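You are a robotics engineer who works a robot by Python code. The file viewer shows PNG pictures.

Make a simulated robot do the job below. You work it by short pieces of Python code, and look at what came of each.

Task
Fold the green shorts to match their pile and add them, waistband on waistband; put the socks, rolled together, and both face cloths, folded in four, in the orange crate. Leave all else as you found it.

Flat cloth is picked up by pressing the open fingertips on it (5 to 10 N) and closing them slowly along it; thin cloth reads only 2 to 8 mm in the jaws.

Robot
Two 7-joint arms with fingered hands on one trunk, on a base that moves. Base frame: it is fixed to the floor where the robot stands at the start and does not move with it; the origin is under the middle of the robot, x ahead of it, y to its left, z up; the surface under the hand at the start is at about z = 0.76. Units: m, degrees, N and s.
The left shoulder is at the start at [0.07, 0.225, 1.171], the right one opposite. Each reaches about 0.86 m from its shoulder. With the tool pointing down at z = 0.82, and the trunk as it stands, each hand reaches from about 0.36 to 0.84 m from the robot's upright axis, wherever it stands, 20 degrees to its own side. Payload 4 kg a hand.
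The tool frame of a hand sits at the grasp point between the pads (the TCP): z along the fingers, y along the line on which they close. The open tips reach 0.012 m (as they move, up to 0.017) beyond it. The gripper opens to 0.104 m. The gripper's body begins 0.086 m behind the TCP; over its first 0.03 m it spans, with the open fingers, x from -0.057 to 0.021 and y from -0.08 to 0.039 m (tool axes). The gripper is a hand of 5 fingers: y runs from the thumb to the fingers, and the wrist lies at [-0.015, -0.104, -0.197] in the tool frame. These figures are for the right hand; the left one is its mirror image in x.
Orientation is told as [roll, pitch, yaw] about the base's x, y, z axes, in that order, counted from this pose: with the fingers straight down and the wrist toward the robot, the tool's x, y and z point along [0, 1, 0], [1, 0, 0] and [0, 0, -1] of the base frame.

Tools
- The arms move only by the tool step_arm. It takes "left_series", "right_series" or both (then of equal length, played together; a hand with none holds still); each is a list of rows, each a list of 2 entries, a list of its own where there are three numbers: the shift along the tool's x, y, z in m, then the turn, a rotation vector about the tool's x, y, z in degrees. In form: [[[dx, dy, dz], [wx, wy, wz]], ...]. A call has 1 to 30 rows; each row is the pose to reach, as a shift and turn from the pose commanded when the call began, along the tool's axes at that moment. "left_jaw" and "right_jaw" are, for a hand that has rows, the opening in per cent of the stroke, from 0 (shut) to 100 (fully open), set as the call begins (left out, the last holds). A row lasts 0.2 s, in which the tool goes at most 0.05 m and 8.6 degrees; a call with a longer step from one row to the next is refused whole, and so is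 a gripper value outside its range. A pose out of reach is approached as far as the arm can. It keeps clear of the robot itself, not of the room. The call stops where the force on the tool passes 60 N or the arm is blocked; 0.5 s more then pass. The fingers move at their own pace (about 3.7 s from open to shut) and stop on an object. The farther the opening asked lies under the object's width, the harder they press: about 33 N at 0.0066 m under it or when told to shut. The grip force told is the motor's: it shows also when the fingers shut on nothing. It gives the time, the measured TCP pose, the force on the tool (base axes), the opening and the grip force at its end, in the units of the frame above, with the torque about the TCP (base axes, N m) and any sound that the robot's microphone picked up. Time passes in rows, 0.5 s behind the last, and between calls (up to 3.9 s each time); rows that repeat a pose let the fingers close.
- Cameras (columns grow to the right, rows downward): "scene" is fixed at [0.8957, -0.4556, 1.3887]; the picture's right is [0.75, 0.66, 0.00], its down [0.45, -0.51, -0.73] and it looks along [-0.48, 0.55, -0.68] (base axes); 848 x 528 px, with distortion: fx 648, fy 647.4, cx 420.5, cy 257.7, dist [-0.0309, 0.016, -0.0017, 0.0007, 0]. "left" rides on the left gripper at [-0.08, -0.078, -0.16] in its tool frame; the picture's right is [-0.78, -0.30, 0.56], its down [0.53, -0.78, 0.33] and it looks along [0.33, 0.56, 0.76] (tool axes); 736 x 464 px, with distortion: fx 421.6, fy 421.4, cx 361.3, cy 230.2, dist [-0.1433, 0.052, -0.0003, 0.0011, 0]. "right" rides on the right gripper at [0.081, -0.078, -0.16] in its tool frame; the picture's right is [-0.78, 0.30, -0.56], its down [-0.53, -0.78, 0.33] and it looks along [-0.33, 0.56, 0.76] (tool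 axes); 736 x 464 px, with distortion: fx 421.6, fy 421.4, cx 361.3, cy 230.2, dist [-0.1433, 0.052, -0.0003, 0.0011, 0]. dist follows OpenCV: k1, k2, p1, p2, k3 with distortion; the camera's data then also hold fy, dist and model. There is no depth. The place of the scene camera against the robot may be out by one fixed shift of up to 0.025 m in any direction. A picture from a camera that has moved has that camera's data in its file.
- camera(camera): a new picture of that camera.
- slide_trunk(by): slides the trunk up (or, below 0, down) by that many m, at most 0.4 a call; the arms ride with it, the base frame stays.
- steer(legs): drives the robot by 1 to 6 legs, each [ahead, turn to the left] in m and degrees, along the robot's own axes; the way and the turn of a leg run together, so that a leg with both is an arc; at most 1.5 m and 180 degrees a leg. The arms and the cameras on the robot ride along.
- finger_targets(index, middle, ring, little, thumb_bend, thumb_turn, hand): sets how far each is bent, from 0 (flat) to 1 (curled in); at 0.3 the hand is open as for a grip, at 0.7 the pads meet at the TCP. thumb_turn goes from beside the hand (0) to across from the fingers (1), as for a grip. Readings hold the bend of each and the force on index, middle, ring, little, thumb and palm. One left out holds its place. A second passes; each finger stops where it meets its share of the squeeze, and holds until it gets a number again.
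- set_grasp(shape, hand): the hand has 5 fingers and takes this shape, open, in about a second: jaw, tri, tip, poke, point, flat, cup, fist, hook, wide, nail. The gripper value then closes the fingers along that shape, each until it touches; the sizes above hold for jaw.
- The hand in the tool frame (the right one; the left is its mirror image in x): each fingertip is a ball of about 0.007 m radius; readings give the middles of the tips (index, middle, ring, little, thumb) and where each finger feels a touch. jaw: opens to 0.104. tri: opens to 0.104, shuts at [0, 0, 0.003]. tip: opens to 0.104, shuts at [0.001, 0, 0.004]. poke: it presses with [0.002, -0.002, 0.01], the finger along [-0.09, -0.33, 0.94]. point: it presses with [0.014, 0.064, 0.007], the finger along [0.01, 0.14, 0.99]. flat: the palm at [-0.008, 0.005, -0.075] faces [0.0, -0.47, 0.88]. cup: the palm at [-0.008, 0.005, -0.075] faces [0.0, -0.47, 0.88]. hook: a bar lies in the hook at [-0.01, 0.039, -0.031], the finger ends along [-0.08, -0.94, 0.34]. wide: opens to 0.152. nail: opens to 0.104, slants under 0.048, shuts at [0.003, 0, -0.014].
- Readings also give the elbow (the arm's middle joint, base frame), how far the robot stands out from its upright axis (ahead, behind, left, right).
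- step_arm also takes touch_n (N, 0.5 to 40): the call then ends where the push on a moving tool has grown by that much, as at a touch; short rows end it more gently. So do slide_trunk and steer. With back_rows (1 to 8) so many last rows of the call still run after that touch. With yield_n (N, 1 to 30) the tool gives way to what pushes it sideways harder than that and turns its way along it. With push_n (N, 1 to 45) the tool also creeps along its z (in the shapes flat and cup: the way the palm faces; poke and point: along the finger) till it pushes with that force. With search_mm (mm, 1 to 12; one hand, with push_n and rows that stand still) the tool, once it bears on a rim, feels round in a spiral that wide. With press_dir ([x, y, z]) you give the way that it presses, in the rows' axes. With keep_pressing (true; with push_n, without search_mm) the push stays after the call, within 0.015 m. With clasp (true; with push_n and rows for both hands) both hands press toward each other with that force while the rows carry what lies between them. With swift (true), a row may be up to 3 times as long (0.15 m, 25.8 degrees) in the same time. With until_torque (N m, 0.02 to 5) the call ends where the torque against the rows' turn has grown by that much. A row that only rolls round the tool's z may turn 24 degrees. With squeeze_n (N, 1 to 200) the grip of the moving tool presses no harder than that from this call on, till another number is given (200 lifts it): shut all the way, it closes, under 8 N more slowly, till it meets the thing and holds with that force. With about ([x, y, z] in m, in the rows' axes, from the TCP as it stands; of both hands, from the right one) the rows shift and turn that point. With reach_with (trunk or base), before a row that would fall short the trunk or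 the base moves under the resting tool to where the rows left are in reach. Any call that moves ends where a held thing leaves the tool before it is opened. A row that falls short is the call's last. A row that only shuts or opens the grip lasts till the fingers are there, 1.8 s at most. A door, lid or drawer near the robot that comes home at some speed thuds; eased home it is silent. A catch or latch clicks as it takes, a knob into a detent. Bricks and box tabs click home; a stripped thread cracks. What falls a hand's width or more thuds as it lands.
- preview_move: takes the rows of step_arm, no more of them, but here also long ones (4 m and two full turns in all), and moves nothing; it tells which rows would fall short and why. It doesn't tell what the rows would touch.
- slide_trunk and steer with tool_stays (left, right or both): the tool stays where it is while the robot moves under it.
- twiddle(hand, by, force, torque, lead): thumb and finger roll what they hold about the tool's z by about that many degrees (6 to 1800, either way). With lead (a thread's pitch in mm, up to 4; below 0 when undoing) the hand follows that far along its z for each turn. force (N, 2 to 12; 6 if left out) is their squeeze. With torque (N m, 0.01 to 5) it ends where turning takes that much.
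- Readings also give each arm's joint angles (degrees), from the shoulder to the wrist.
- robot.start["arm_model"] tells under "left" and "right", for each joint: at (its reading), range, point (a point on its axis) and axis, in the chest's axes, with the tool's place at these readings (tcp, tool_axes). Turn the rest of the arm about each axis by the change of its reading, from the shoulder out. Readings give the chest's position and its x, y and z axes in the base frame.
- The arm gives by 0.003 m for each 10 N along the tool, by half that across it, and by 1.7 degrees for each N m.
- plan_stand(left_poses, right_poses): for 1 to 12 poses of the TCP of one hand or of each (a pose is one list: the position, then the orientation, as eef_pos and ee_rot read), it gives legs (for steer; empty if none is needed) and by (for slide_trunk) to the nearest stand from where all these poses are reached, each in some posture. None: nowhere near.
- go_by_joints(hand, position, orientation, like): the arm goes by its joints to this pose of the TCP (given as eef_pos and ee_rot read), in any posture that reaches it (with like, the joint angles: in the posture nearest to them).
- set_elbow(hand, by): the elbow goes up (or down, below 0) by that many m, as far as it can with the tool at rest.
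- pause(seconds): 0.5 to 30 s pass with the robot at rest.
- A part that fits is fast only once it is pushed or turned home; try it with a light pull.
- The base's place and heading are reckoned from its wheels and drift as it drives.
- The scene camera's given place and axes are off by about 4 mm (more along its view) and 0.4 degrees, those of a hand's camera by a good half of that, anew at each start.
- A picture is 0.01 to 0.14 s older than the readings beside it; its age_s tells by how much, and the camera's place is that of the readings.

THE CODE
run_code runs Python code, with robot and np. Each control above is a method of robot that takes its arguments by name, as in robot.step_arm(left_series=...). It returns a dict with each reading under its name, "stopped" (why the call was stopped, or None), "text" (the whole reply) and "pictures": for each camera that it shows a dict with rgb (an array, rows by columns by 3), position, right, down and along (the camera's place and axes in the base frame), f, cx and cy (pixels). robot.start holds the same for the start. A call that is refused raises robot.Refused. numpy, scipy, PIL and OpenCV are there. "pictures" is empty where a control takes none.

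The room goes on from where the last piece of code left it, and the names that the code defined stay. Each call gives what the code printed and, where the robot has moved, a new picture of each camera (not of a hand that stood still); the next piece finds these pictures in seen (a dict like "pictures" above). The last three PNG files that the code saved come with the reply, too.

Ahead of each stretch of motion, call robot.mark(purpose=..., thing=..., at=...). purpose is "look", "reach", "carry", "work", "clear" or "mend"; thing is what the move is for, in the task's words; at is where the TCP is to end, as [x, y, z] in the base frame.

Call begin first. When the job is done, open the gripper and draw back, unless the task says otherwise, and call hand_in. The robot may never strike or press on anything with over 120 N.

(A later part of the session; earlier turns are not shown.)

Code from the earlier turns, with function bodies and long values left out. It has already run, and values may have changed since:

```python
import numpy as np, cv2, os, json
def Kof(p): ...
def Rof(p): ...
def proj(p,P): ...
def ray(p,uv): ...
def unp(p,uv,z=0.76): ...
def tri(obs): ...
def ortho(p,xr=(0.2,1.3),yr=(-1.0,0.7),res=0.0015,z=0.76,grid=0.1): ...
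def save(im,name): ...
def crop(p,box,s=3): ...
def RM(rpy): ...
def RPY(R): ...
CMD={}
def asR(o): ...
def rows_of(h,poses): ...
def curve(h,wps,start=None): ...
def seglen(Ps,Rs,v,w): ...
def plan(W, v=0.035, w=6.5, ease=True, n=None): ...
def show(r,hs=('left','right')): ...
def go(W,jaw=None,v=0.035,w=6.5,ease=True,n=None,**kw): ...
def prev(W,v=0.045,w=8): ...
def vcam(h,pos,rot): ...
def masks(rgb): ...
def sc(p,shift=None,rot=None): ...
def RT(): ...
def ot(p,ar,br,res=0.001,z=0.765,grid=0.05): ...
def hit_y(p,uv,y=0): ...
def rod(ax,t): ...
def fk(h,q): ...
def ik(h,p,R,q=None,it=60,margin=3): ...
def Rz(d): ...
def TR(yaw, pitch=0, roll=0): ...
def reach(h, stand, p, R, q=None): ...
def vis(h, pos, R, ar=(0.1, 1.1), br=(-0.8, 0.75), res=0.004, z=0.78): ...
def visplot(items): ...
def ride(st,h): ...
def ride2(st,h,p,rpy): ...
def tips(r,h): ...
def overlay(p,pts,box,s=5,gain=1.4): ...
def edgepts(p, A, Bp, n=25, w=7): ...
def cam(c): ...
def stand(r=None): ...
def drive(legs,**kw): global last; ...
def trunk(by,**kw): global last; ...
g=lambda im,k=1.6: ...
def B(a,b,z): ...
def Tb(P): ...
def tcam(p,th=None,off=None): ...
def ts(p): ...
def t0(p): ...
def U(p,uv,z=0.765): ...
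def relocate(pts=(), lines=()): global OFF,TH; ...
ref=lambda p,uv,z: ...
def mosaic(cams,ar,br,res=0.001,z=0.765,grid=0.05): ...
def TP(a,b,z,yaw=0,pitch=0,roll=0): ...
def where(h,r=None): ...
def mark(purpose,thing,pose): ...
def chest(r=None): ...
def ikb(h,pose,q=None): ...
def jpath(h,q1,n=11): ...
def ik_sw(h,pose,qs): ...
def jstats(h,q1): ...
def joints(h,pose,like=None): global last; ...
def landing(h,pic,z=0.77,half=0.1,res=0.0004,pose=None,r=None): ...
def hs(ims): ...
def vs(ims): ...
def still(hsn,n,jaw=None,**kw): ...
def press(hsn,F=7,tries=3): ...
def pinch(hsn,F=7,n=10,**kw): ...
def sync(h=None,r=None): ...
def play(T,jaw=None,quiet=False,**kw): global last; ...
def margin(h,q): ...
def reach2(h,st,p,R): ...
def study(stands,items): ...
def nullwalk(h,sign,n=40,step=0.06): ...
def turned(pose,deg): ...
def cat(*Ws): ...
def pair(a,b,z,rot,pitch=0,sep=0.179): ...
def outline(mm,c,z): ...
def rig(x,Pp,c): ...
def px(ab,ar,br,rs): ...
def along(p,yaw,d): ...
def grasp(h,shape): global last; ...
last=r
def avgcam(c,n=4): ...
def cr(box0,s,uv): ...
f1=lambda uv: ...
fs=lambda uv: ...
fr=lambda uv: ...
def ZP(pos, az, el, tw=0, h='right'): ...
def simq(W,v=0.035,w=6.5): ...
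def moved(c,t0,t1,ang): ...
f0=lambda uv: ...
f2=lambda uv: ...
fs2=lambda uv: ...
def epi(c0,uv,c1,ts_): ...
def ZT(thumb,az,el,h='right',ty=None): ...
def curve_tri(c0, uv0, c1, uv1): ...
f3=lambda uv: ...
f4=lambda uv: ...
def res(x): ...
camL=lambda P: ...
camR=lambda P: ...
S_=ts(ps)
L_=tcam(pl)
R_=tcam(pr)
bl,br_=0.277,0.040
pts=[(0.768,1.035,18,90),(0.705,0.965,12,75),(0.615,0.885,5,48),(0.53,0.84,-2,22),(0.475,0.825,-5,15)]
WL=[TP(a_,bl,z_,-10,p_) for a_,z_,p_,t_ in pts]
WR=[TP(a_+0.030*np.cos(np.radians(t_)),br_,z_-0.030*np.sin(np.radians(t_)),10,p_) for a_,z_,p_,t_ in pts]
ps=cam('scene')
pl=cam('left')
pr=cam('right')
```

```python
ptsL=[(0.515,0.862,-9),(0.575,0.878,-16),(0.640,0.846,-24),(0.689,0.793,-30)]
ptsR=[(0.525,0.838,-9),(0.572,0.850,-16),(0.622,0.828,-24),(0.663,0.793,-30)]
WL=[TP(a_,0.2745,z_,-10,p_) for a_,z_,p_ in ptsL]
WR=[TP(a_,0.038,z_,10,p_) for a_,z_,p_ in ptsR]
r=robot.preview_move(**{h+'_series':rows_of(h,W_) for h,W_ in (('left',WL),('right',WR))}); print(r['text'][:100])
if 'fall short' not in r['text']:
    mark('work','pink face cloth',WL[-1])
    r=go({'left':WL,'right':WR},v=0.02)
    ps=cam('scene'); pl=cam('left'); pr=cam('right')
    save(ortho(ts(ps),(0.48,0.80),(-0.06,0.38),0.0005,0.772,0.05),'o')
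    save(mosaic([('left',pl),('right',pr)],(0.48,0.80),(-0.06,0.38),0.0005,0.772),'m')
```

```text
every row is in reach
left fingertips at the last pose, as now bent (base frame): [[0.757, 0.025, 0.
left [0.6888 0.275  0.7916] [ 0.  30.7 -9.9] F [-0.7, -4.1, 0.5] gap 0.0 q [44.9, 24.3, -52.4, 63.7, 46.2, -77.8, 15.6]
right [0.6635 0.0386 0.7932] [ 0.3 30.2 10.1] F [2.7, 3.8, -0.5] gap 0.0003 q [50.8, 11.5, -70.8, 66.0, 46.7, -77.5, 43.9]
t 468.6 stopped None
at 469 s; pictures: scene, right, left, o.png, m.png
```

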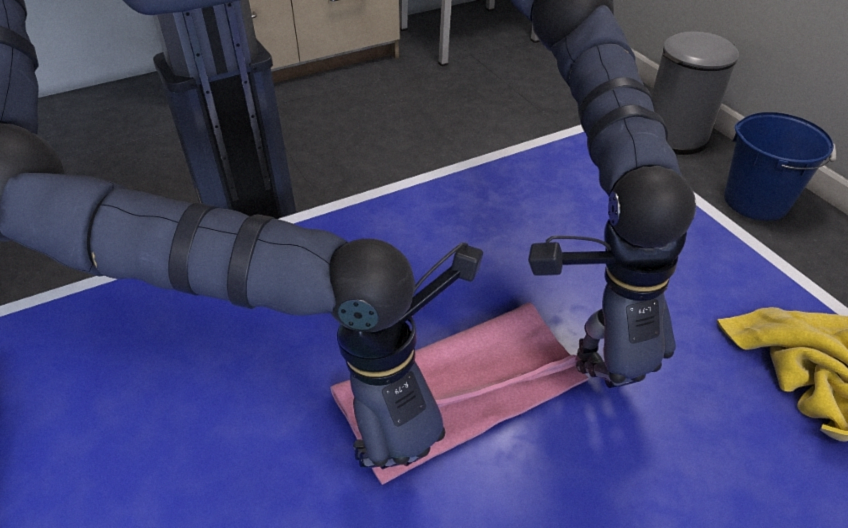

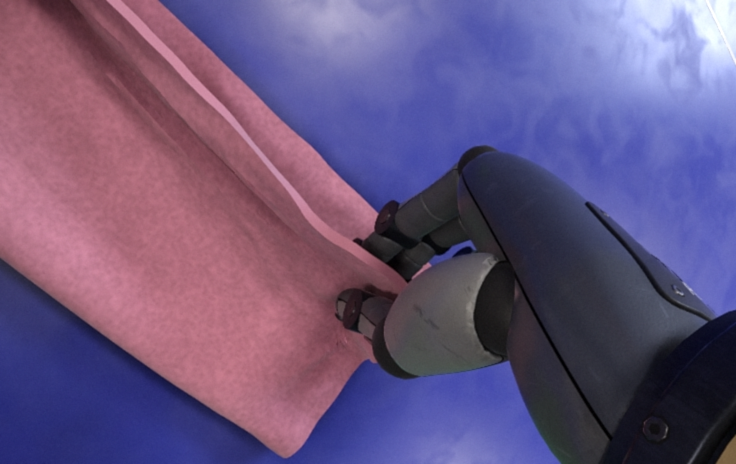

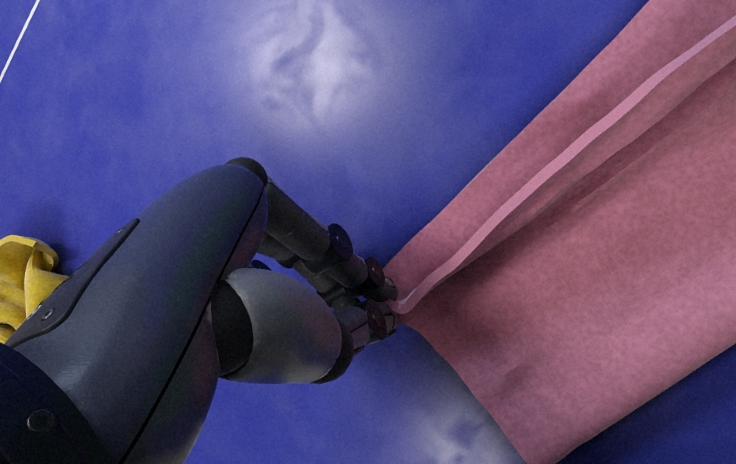

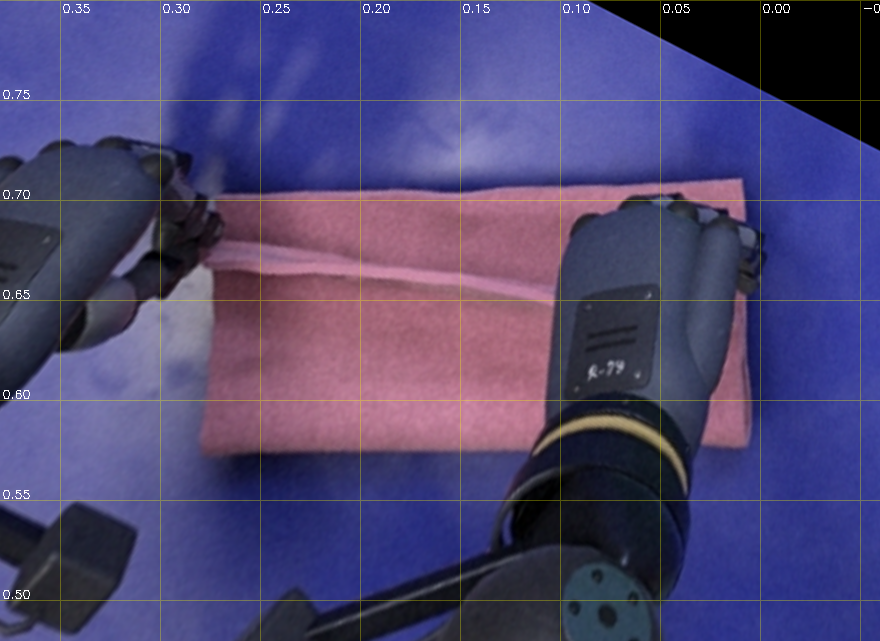

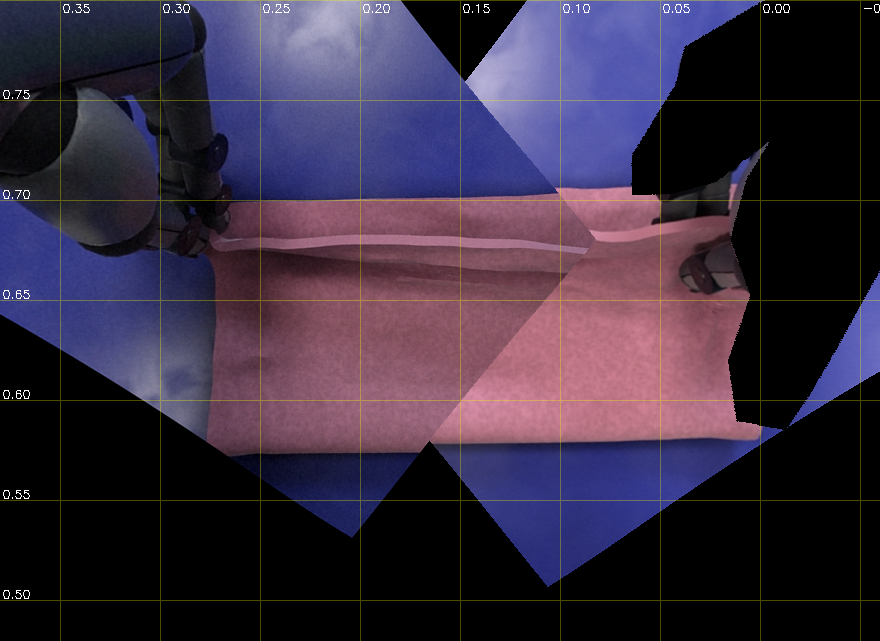

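```python
mark('clear','pink face cloth',TP(0.75,0.285,0.85))
r=still(['left','right'],5,jaw={'left':28,'right':28})
print(last['left_fingertips'],last['right_fingertips'])
ps=cam('scene'); save(crop(ps,(310,280,660,500),3),'s')
```

```text
left [0.6891 0.2741 0.7914] [ -0.3  30.6 -10. ] F [0.9, -0.3, 0.2] gap 0.0308 q [44.9, 24.1, -52.2, 63.5, 46.3, -77.7, 15.5]
right [0.6641 0.0402 0.7938] [ 0.4 30.2 10.4] F [1.1, -0.7, -0.6] gap 0.0297 q [50.9, 11.2, -70.7, 65.7, 46.7, -77.5, 43.6]
t 471.3 stopped None
[[-0.0063, 0.022, 0.0039], [0.011, 0.022, 0.0036], [0.0265, 0.0221, 0.0001], [0.042, 0.0241, -0.0114], [0.0001, -0.0222, 0.0034]] [[0.0058, 0.0207, 0.0038], [-0.0111, 0.0224, 0.0033], [-0.0284, 0.0225, -0.0006], [-0.0416, 0.0235, -0.0117], [0.0, -0.0232, 0.0024]]
at 471 s; pictures: scene, right, left, s.png
```

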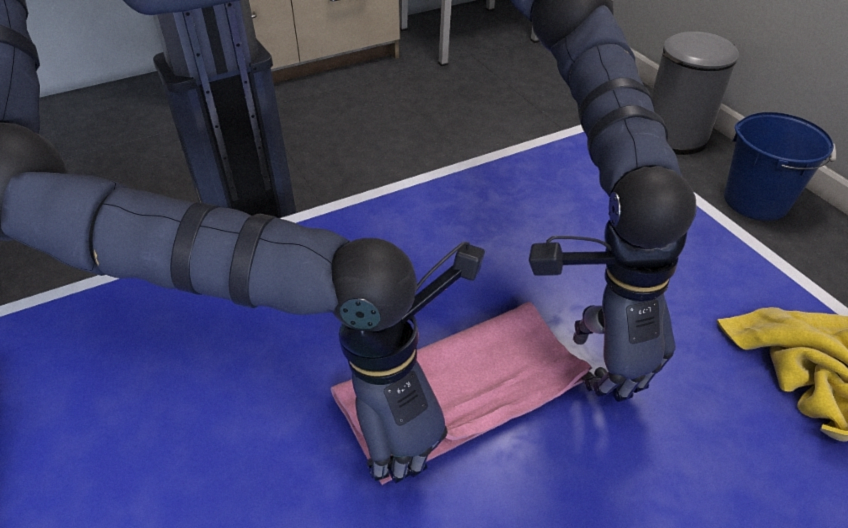

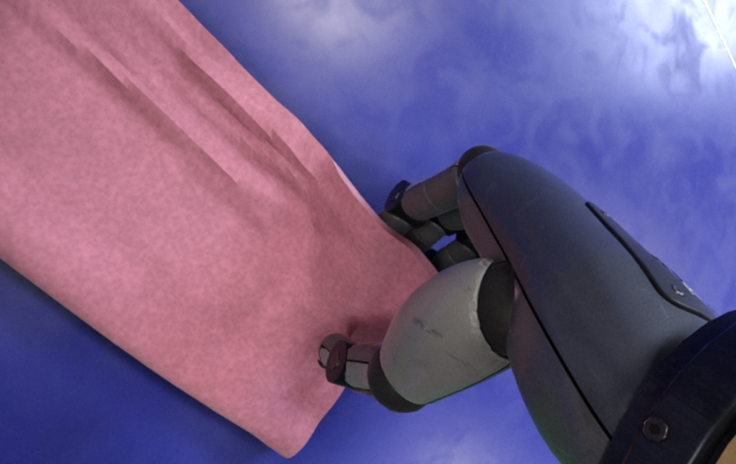

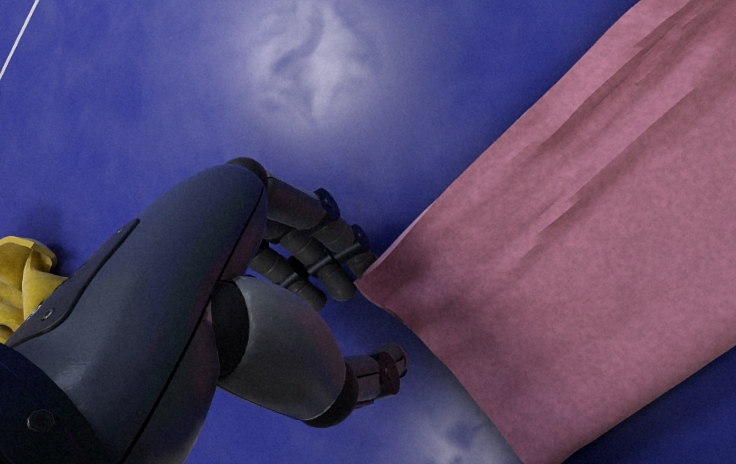

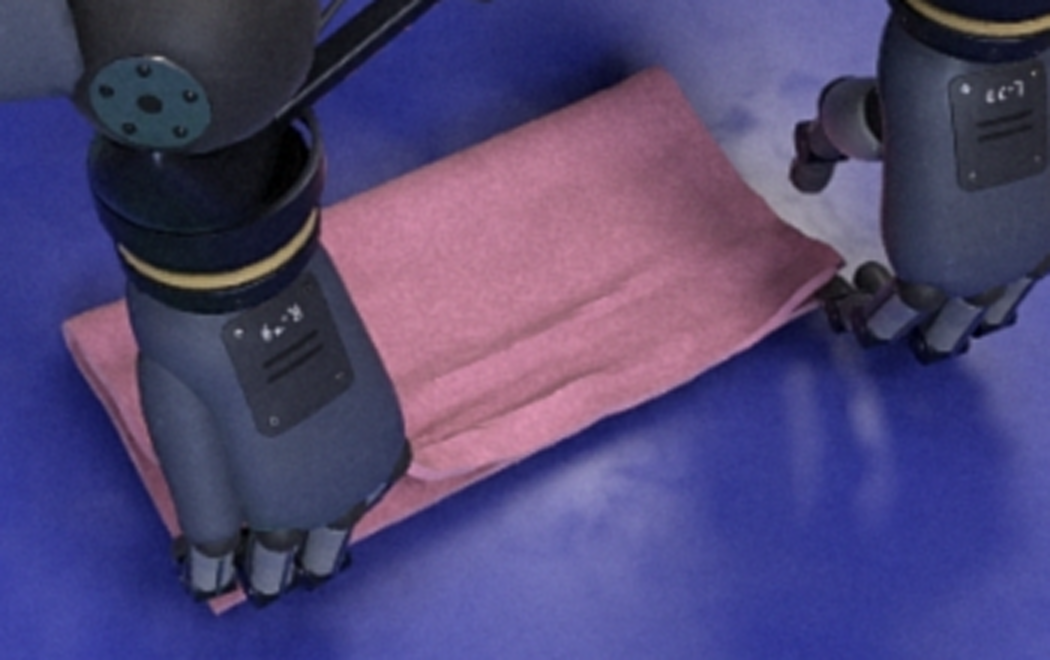

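```python
WL=[TP(0.712,0.278,0.795,-10,-25),TP(0.728,0.283,0.812,-15,-18),TP(0.70,0.295,0.855,-45,-6),TP(0.645,0.285,0.85,-90,3)]
WR=[TP(0.692,0.038,0.795,10,-25),TP(0.722,0.034,0.812,12,-18),TP(0.71,-0.03,0.865,30,-6),TP(0.64,-0.16,0.90,60,3)]
simq({'left':WL,'right':WR},0.025,7.5)
r=prev({'left':WL,'right':WR})
if 'fall short' not in r['text']:
    mark('reach','pink face cloth',TP(0.64,0.26,0.775))
    r=go({'left':WL,'right':WR},jaw={'left':45},v=0.03,w=7.5)
    ps=cam('scene'); pl=cam('left'); pr=cam('right')
    save(ortho(ts(ps),(0.50,0.78),(-0.06,0.38),0.0005,0.772,0.05),'o')
    save(mosaic([('left',pl),('right',pr)],(0.50,0.78),(-0.06,0.38),0.0005,0.772),'m')
```

```text
left 0 [0.697 0.275 0.792] [ 45.  24. -52.  63.  46. -76.  15.] 0.0
left 3 [0.727 0.283 0.818] [ 44.  29. -50.  70.  47. -67.   7.] 0.0
left 6 [0.707 0.294 0.852] [ 41.  38. -48.  81.  61. -62. -15.] 0.0
left 9 [0.684 0.294 0.855] [ 39.  41. -46.  80.  78. -62. -44.] 0.0
left 12 [0.656 0.289 0.852] [ 39.  41. -46.  77.  90. -71. -70.] 0.0
left 14 [0.645 0.285 0.85 ] [ 39.  40. -46.  75.  93. -75. -78.] 0.0
right 0 [0.673 0.04  0.794] [ 51.  11. -71.  65.  46. -76.  43.] 0.0
right 3 [0.723 0.028 0.819] [ 53.  15. -71.  69.  41. -68.  41.] 0.0
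right 6 [ 0.714 -0.016  0.857] [ 52.  29. -70.  87.  43. -63.  33.] 0.0
right 9 [ 0.694 -0.069  0.881] [ 51.  43. -69.  97.  54. -53.  15.] 0.0
right 12 [ 0.657 -0.134  0.897] [ 49.  58. -69. 103.  75. -43. -13.] 0.0
right 14 [ 0.64 -0.16  0.9 ] [ 47.  63. -68. 104.  85. -41. -27.] 0.0
every row is in reach
left fingertips at the last pose, as now bent (base frame): [[0.707, 0.04, 0.847], [0.723, 0.034, 0.847], [0.738, 0.029, 0.851], [0.751, 0.022, 0.863], [0.727, 0.079, 0.846]]
right fingertips at the last pose, as now bent (base frame): [[0.575, -0.345, 0.897], [0.586, -0.358, 0.897], [0.597, -0.371, 0.901], [0.607, -0.381, 0.913], [0.545, -0.378, 0.896]]
left [0.6444 0.2871 0.8501] [  0.3  -2.3 -90.6] F [1.5, 1.3, -0.2] gap 0.0462 q [38.6, 40.3, -45.1, 76.0, 91.5, -75.3, -78.1]
right [ 0.6376 -0.1632  0.9005] [-0.4 -3.1 59.4] F [0.9, -2.1, 2.3] gap 0.0297 q [45.6, 63.8, -66.6, 104.8, 84.2, -40.6, -26.5]
t 474.8 stopped None
at 475 s; pictures: scene, right, left, o.png, m.png
```

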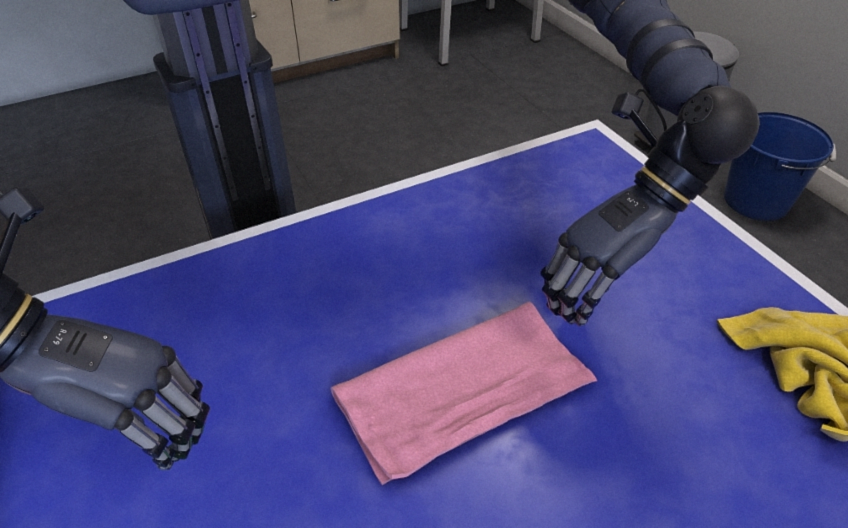

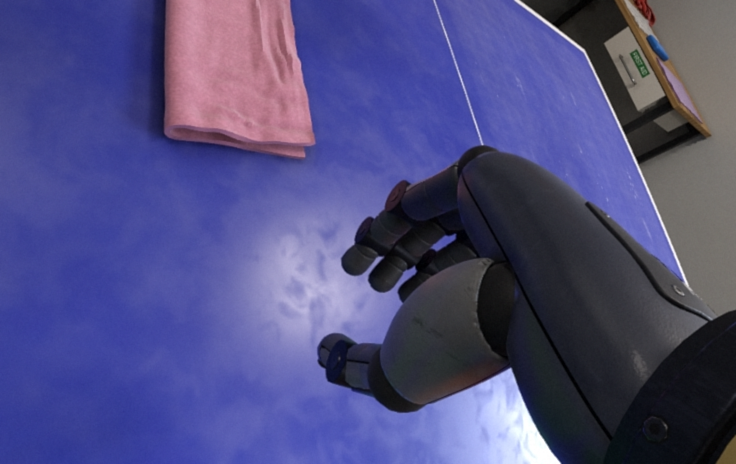

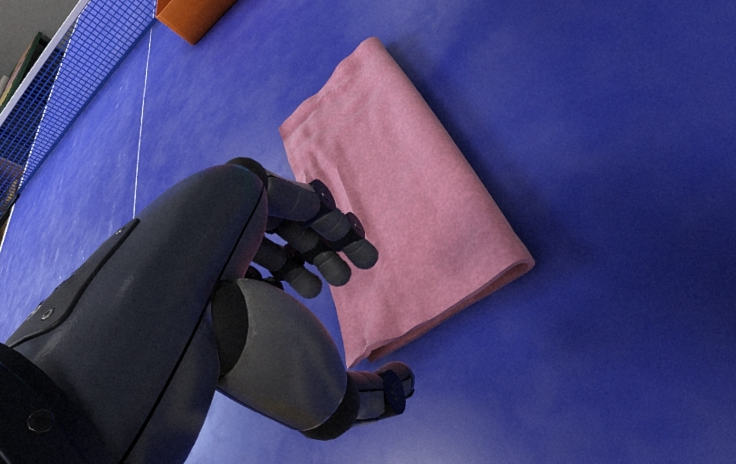

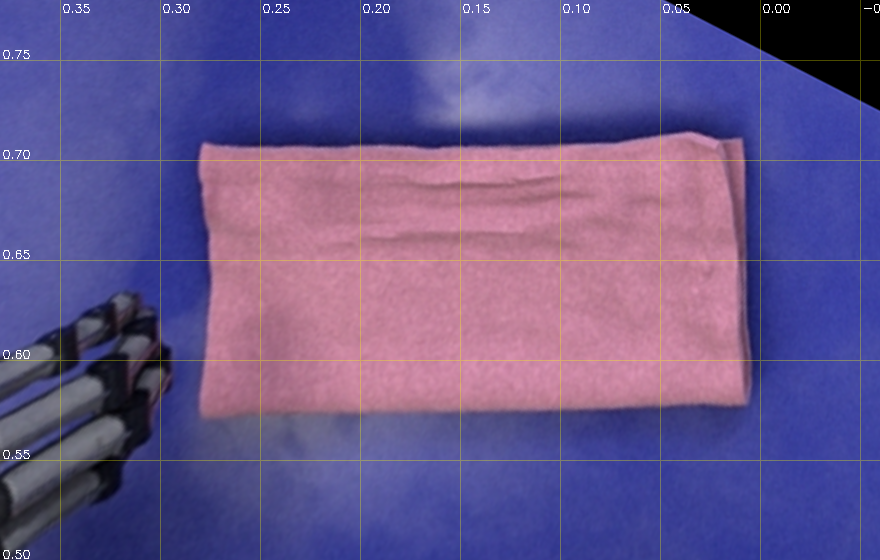

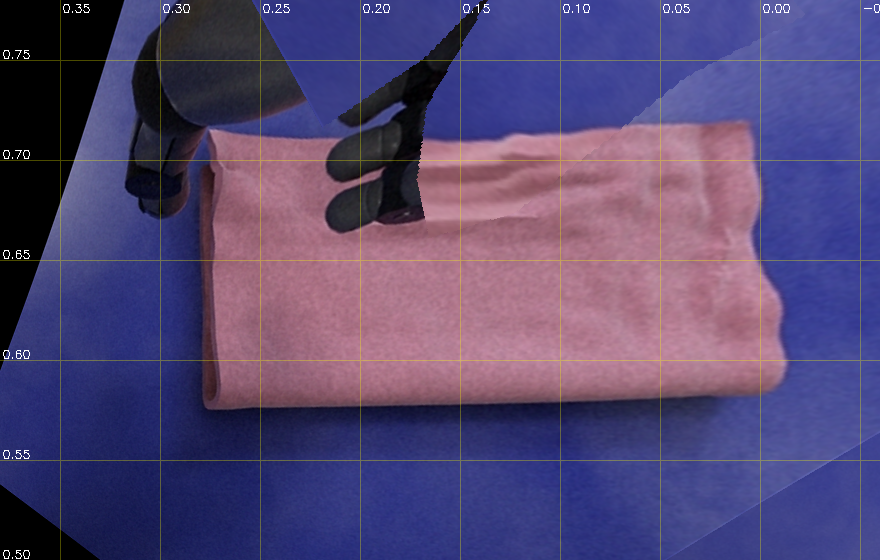

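```python
r=go({'left':[TP(0.650,0.267,0.80,-90,3),TP(0.650,0.2655,0.776,-90,3)]},jaw={'left':33},v=0.02)
press(['left'],7)
pl=cam('left'); save(g(crop(pl,(270,190,590,440),3.2),1.5),'l'); print(Tb(tips(last,'left')).round(3))
```

```text
left [0.6503 0.265  0.7764] [ -0.2  -3.3 -89.5] F [0.4, 0.7, 3.3] gap 0.0329 q [37.2, 32.7, -48.0, 63.0, 90.7, -69.5, -86.0]
t 476.4 stopped None
press [6.9] [0.7746]
[[0.645 0.241 0.772]
 [0.66  0.241 0.772]
 [0.679 0.24  0.776]
 [0.693 0.239 0.789]
 [0.65  0.29  0.771]]
at 478 s; pictures: scene, left, l.png
```

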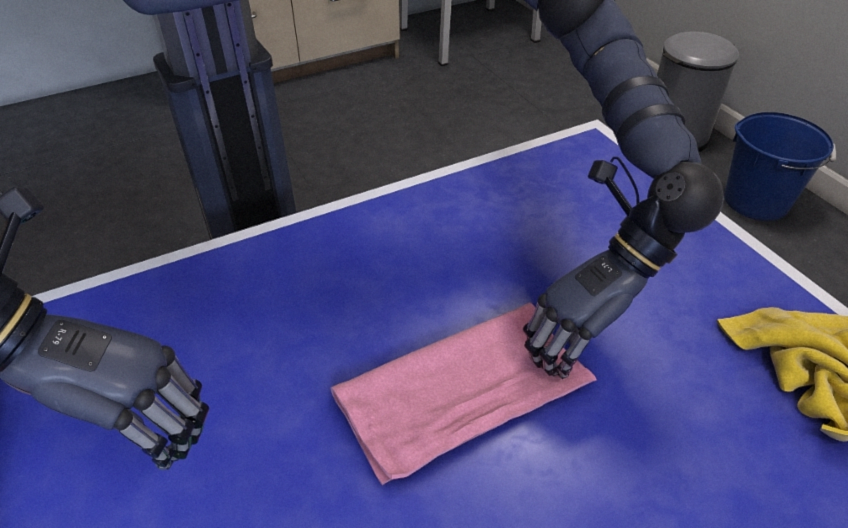

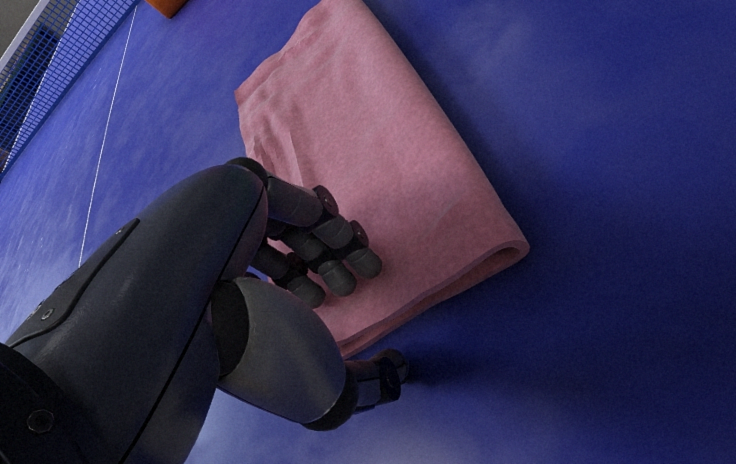

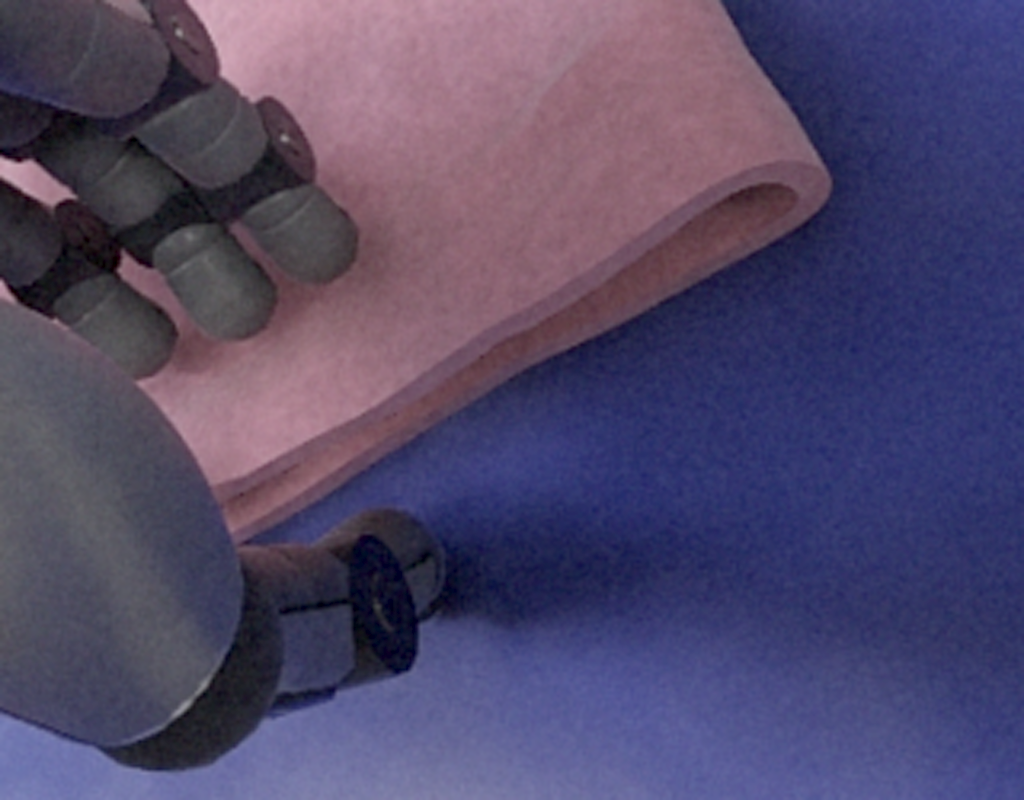

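```python
print(last['left_finger forces'])
p0=Tb(CMD['left'][0])
T={'left':[TP(p0[0],p0[1]-0.015*min(1,(i+1)/6),p0[2],-90,3+2*min(1,(i+1)/3)) for i in range(8)]}
mark('work','pink face cloth',TP(0.65,0.04,0.80))
r=play(T,jaw={'left':0},push_n=7)
print(last['left_fingertips'])
pl=cam('left'); save(g(crop(pl,(270,190,590,440),3.2),1.5),'l')
```

```text
[0.0, 0.0, 0.0, 0.1, 0.0, 0.0]
left [0.6509 0.2484 0.776 ] [  0.3  -4.8 -90.2] F [0.2, 1.2, 6.7] gap 0.0 q [36.9, 31.3, -47.6, 62.7, 91.1, -69.1, -86.8]
t 480.2 stopped None
[[-0.0056, 0.0044, 0.0051], [0.0128, 0.0033, 0.0033], [0.0279, 0.0006, 0.0012], [0.0427, 0.0024, -0.0122], [0.0013, -0.0101, 0.0038]]
at 480 s; pictures: scene, left, l.png
```

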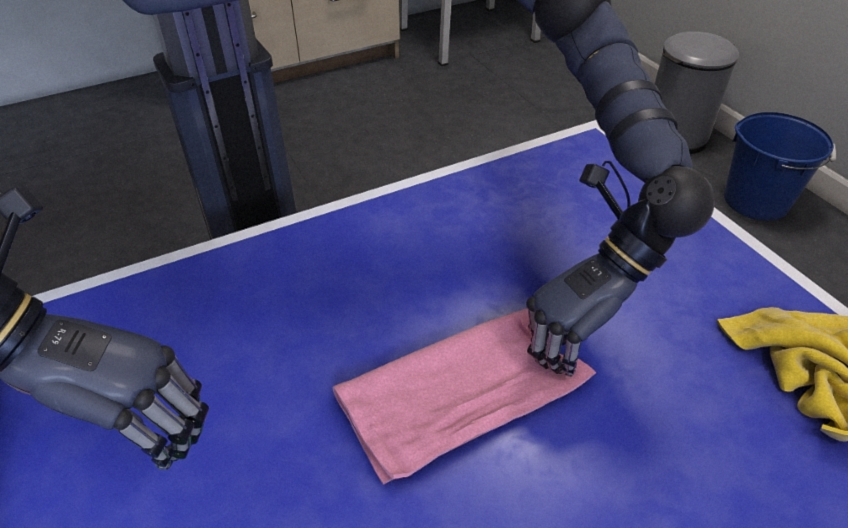

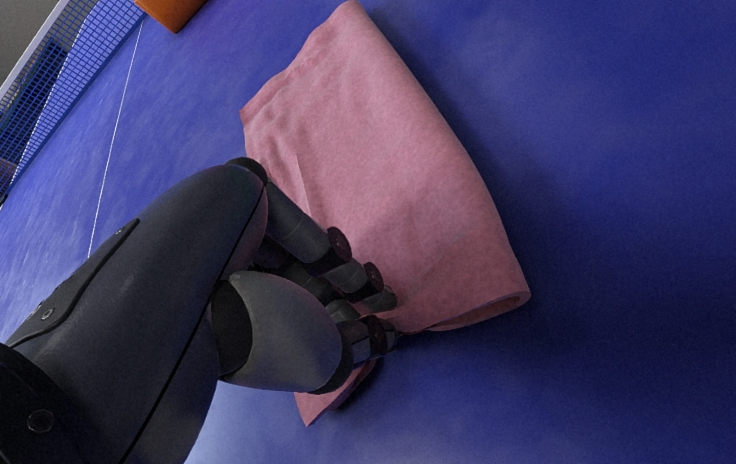

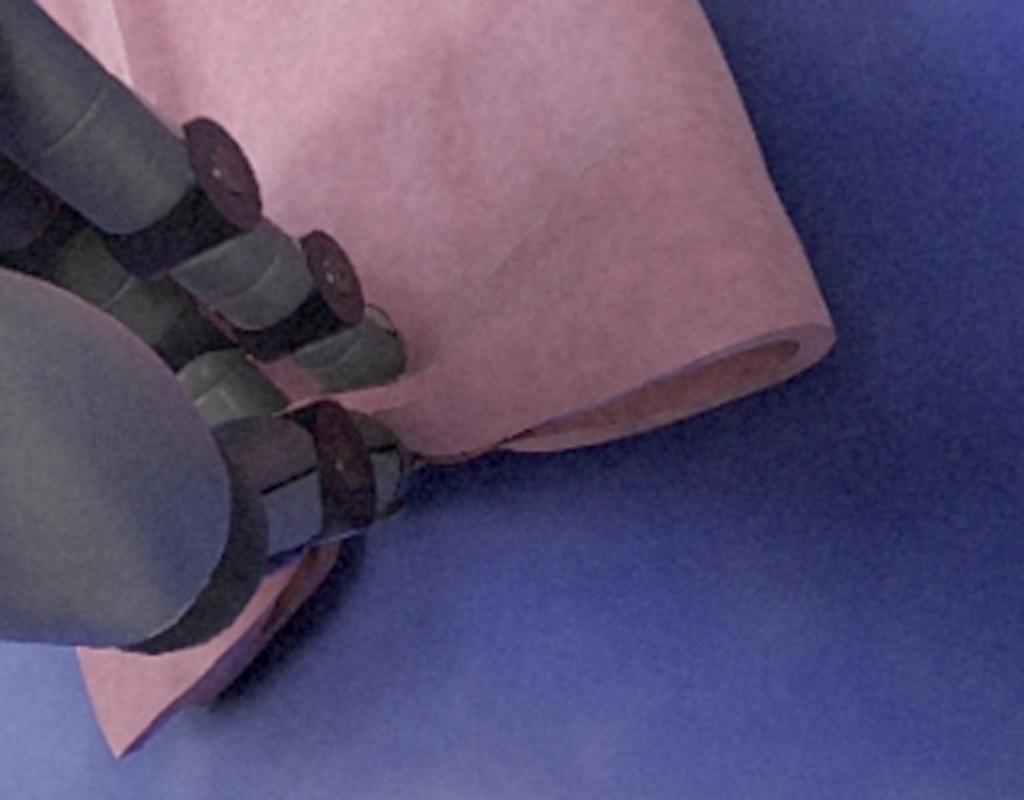

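```python
r=go({'left':[TP(0.650,0.243,0.80,-90,2),TP(0.650,0.222,0.835,-90,-4)]},v=0.018)
pl=cam('left'); save(g(crop(pl,(270,190,590,464),3.2),1.5),'l')
ps=cam('scene'); save(crop(ps,(440,250,640,430),5),'s')
```

```text
left [0.6498 0.2238 0.8334] [ -0.4   4.3 -90.1] F [-0.2, 0.9, 0.2] gap 0.0 q [41.8, 33.2, -52.1, 77.6, 80.9, -72.6, -66.2]
t 481.8 stopped None
at 482 s; pictures: scene, left, l.png, s.png
```

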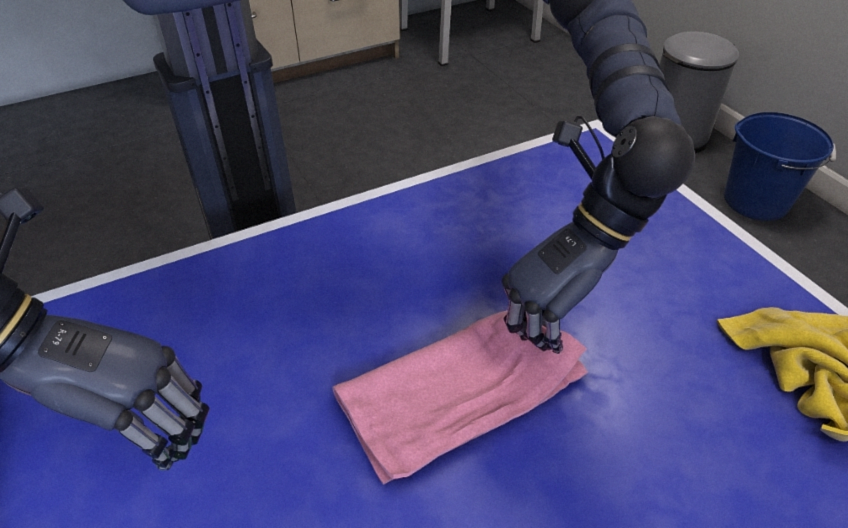

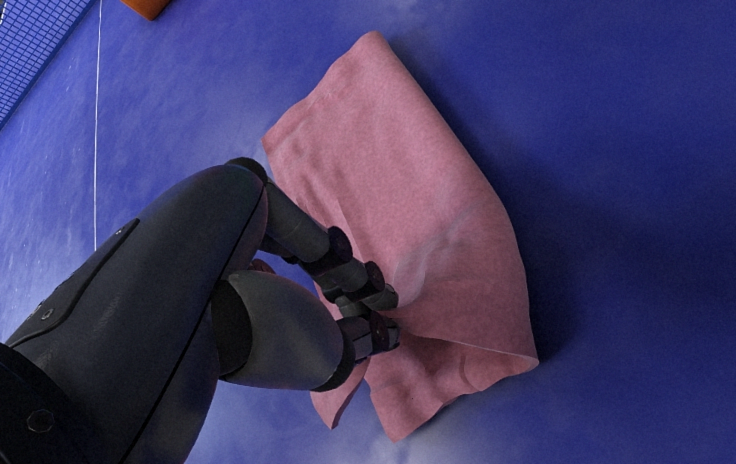

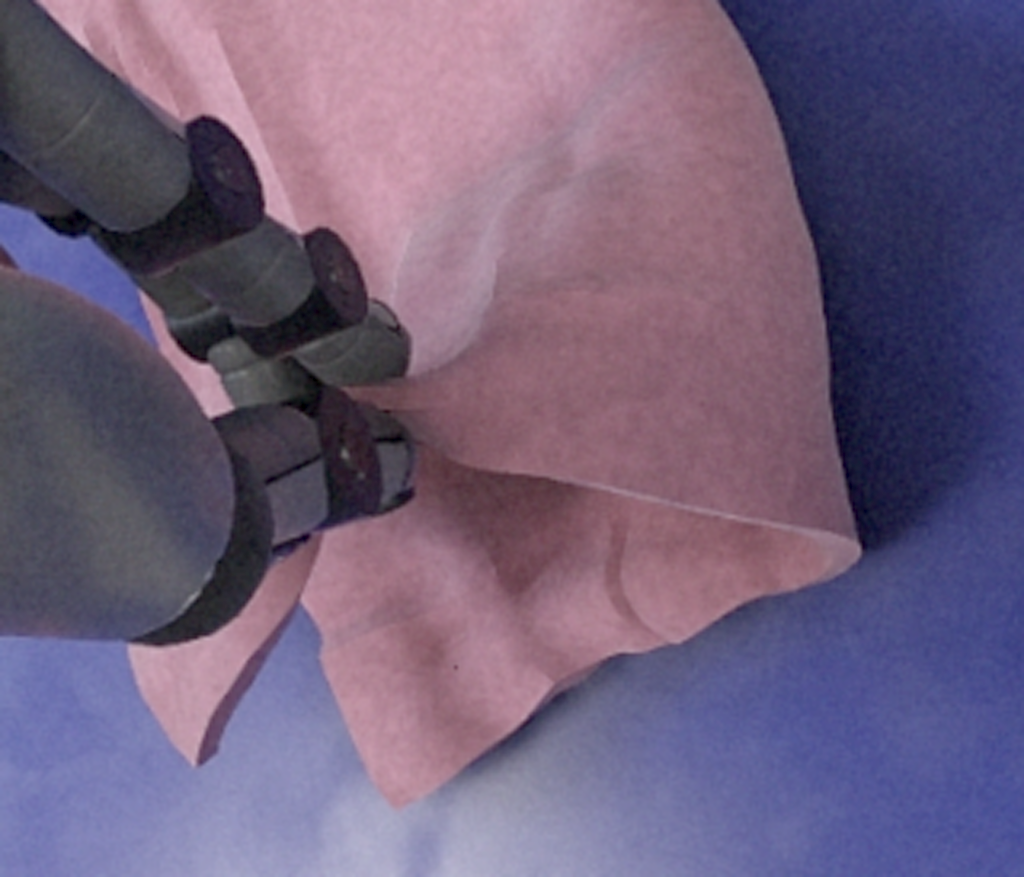

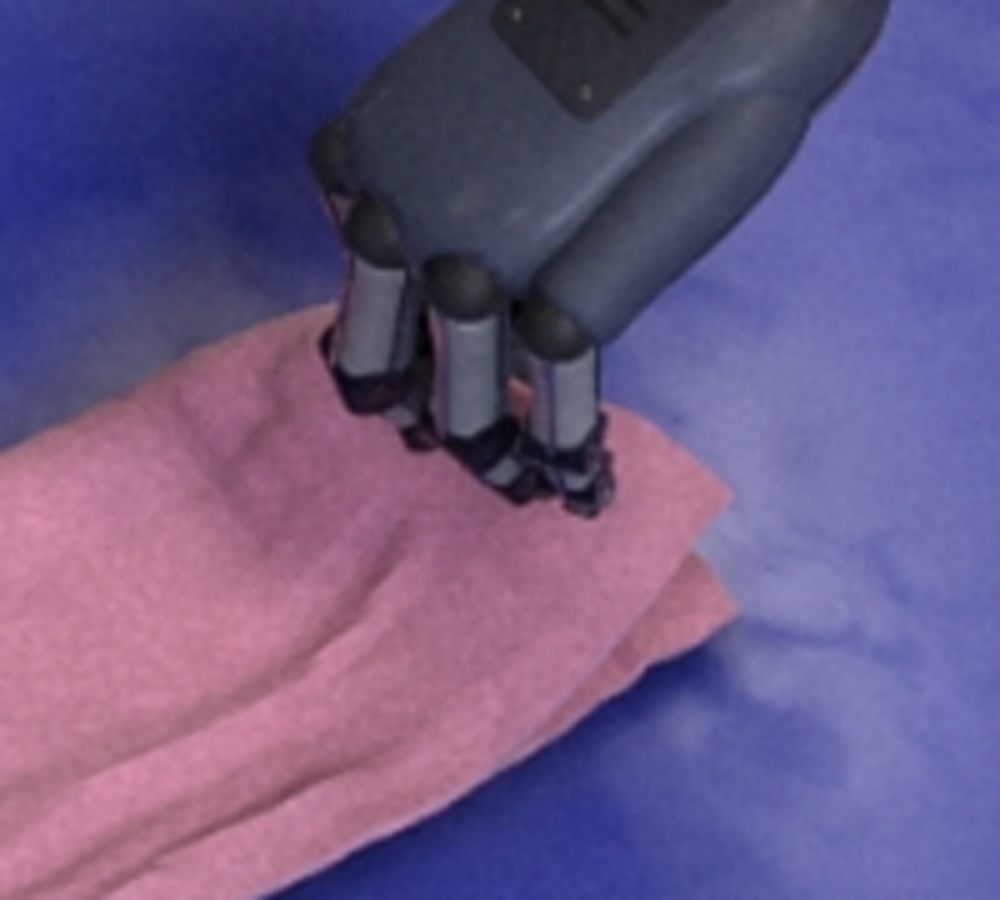

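```python
mark('mend','pink face cloth',TP(0.648,0.345,0.795))
r=go({'left':[TP(0.648,0.250,0.805,-90,6),TP(0.648,0.262,0.785,-90,10)],'right':[TP(0.62,-0.11,0.89,50,3),TP(0.60,-0.04,0.88,40,3)]},v=0.03,w=7)
r=play({'left':[TP(0.648,0.262+0.004*(i+1),0.785+0.002*(i+1),-90,10) for i in range(4)],'right':[TP(0.60-0.005*(i+1),-0.04+0.03*(i+1),0.88-0.004*(i+1),40-3*(i+1),3) for i in range(4)]},jaw={'left':45,'right':33})
r=go({'left':[TP(0.648,0.295,0.825,-90,15),TP(0.648,0.36,0.815,-90,28)],'right':[TP(0.578,0.13,0.86,22,4),TP(0.575,0.225,0.83,15,5)]},v=0.03,w=7)
ps=cam('scene'); pl=cam('left'); pr=cam('right')
save(mosaic([('left',pl),('right',pr)],(0.52,0.76),(0.10,0.36),0.0003,0.770,0.02),'m')
```

```text
left [0.6483 0.2616 0.7848] [  0.2 -10.3 -90.3] F [0.1, 1.6, 0.1] gap 0.0 q [35.5, 32.4, -43.6, 60.6, 96.5, -72.3, -92.4]
right [ 0.5988 -0.0405  0.8793] [ 0.2 -2.5 40.1] F [1.6, -1.1, 2.4] gap 0.0297 q [37.5, 47.7, -66.4, 117.7, 33.0, -54.2, 31.9]
t 483.9 stopped None
left [0.6479 0.2778 0.7927] [  0.   -9.7 -89.7] F [1.1, 1.3, -0.5] gap 0.0475 q [35.7, 34.2, -43.0, 61.5, 96.8, -73.3, -91.9]
right [0.5807 0.0812 0.8646] [-0.3 -3.2 27.9] F [-0.7, -2.7, 0.6] gap 0.034 q [33.6, 23.4, -69.5, 112.0, 9.5, -73.8, 50.4]
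t 485.7 stopped None
left [0.6477 0.3599 0.815 ] [ -0.2 -28.1 -90. ] F [-1.7, 0.7, 0.0] gap 0.0475 q [43.8, 31.3, -35.2, 27.0, 110.1, -95.3, -118.3]
right [0.5752 0.2237 0.829 ] [ 0.3 -4.9 15.1] F [0.5, -1.4, 1.7] gap 0.034 q [34.5, -3.3, -77.5, 85.4, -5.5, -78.9, 68.5]
t 488.2 stopped None
at 488 s; pictures: scene, right, left, m.png
```

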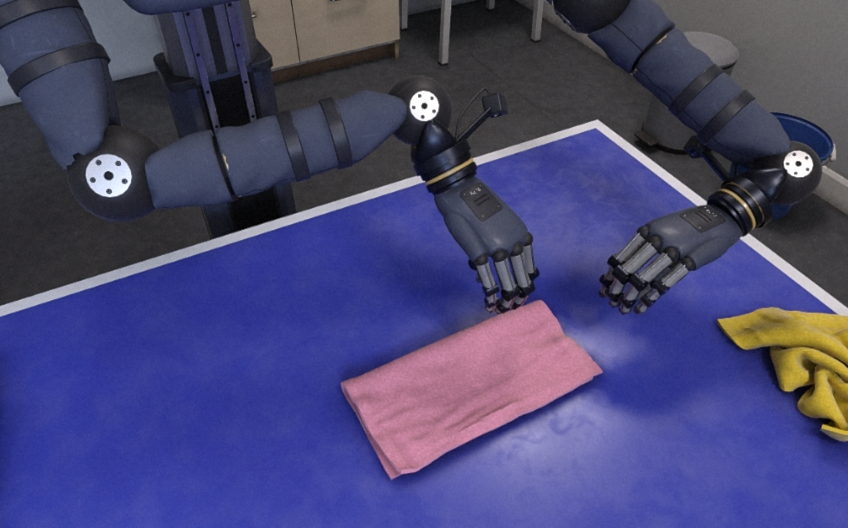

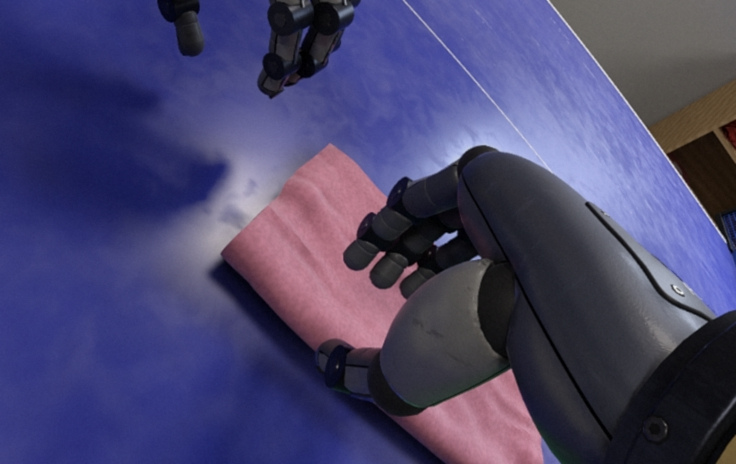

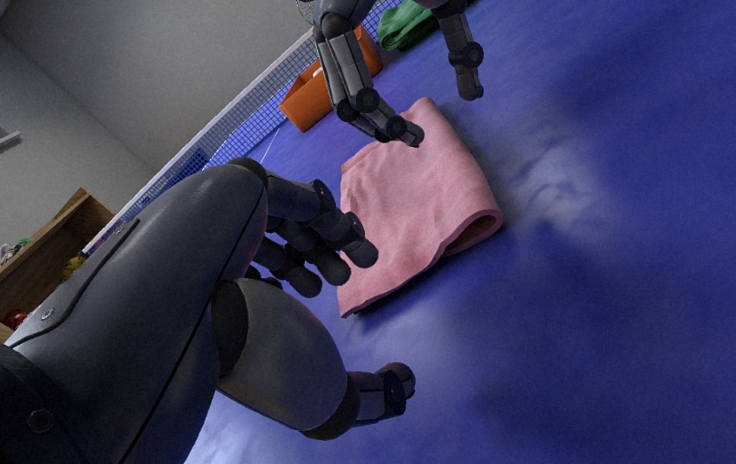

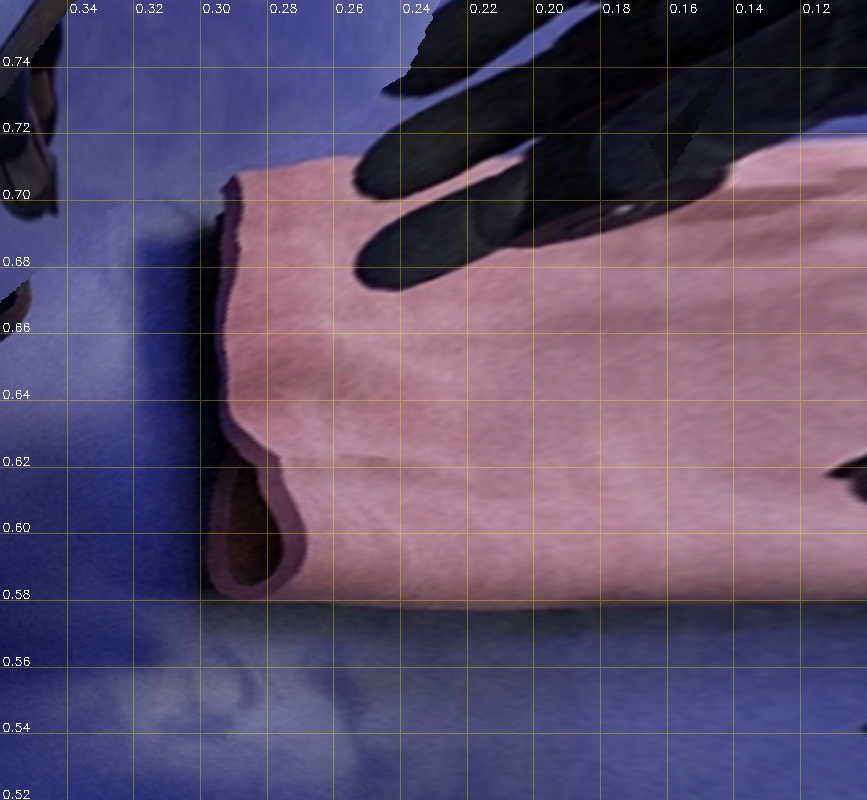

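```python
S_=ts(ps); L_=tcam(pl); R_=tcam(pr)
print('far corner',tri([(L_,(343,316)),(R_,(331,144)),(S_,(602,372))]))
print('near corner',tri([(L_,(502,217)),(R_,(222,253))]))
print('mid',tri([(L_,(440,254)),(R_,(280,193)),(S_,(566,338))]))
save(ortho(S_,(0.52,0.76),(-0.02,0.34),0.0004,0.774,0.02),'o')
save(g(crop(pl,(320,170,540,340),5),1.5),'l')
```

```text
far corner (array([0.7042, 0.2905, 0.7726]), [0.0021, 0.0019, 0.0014])
near corner (array([0.5815, 0.2854, 0.7678]), [0.0006, 0.0006])
mid (array([0.6345, 0.2869, 0.7693]), [0.0089, 0.0051, 0.0054])
at 488 s; pictures: o.png, l.png
```

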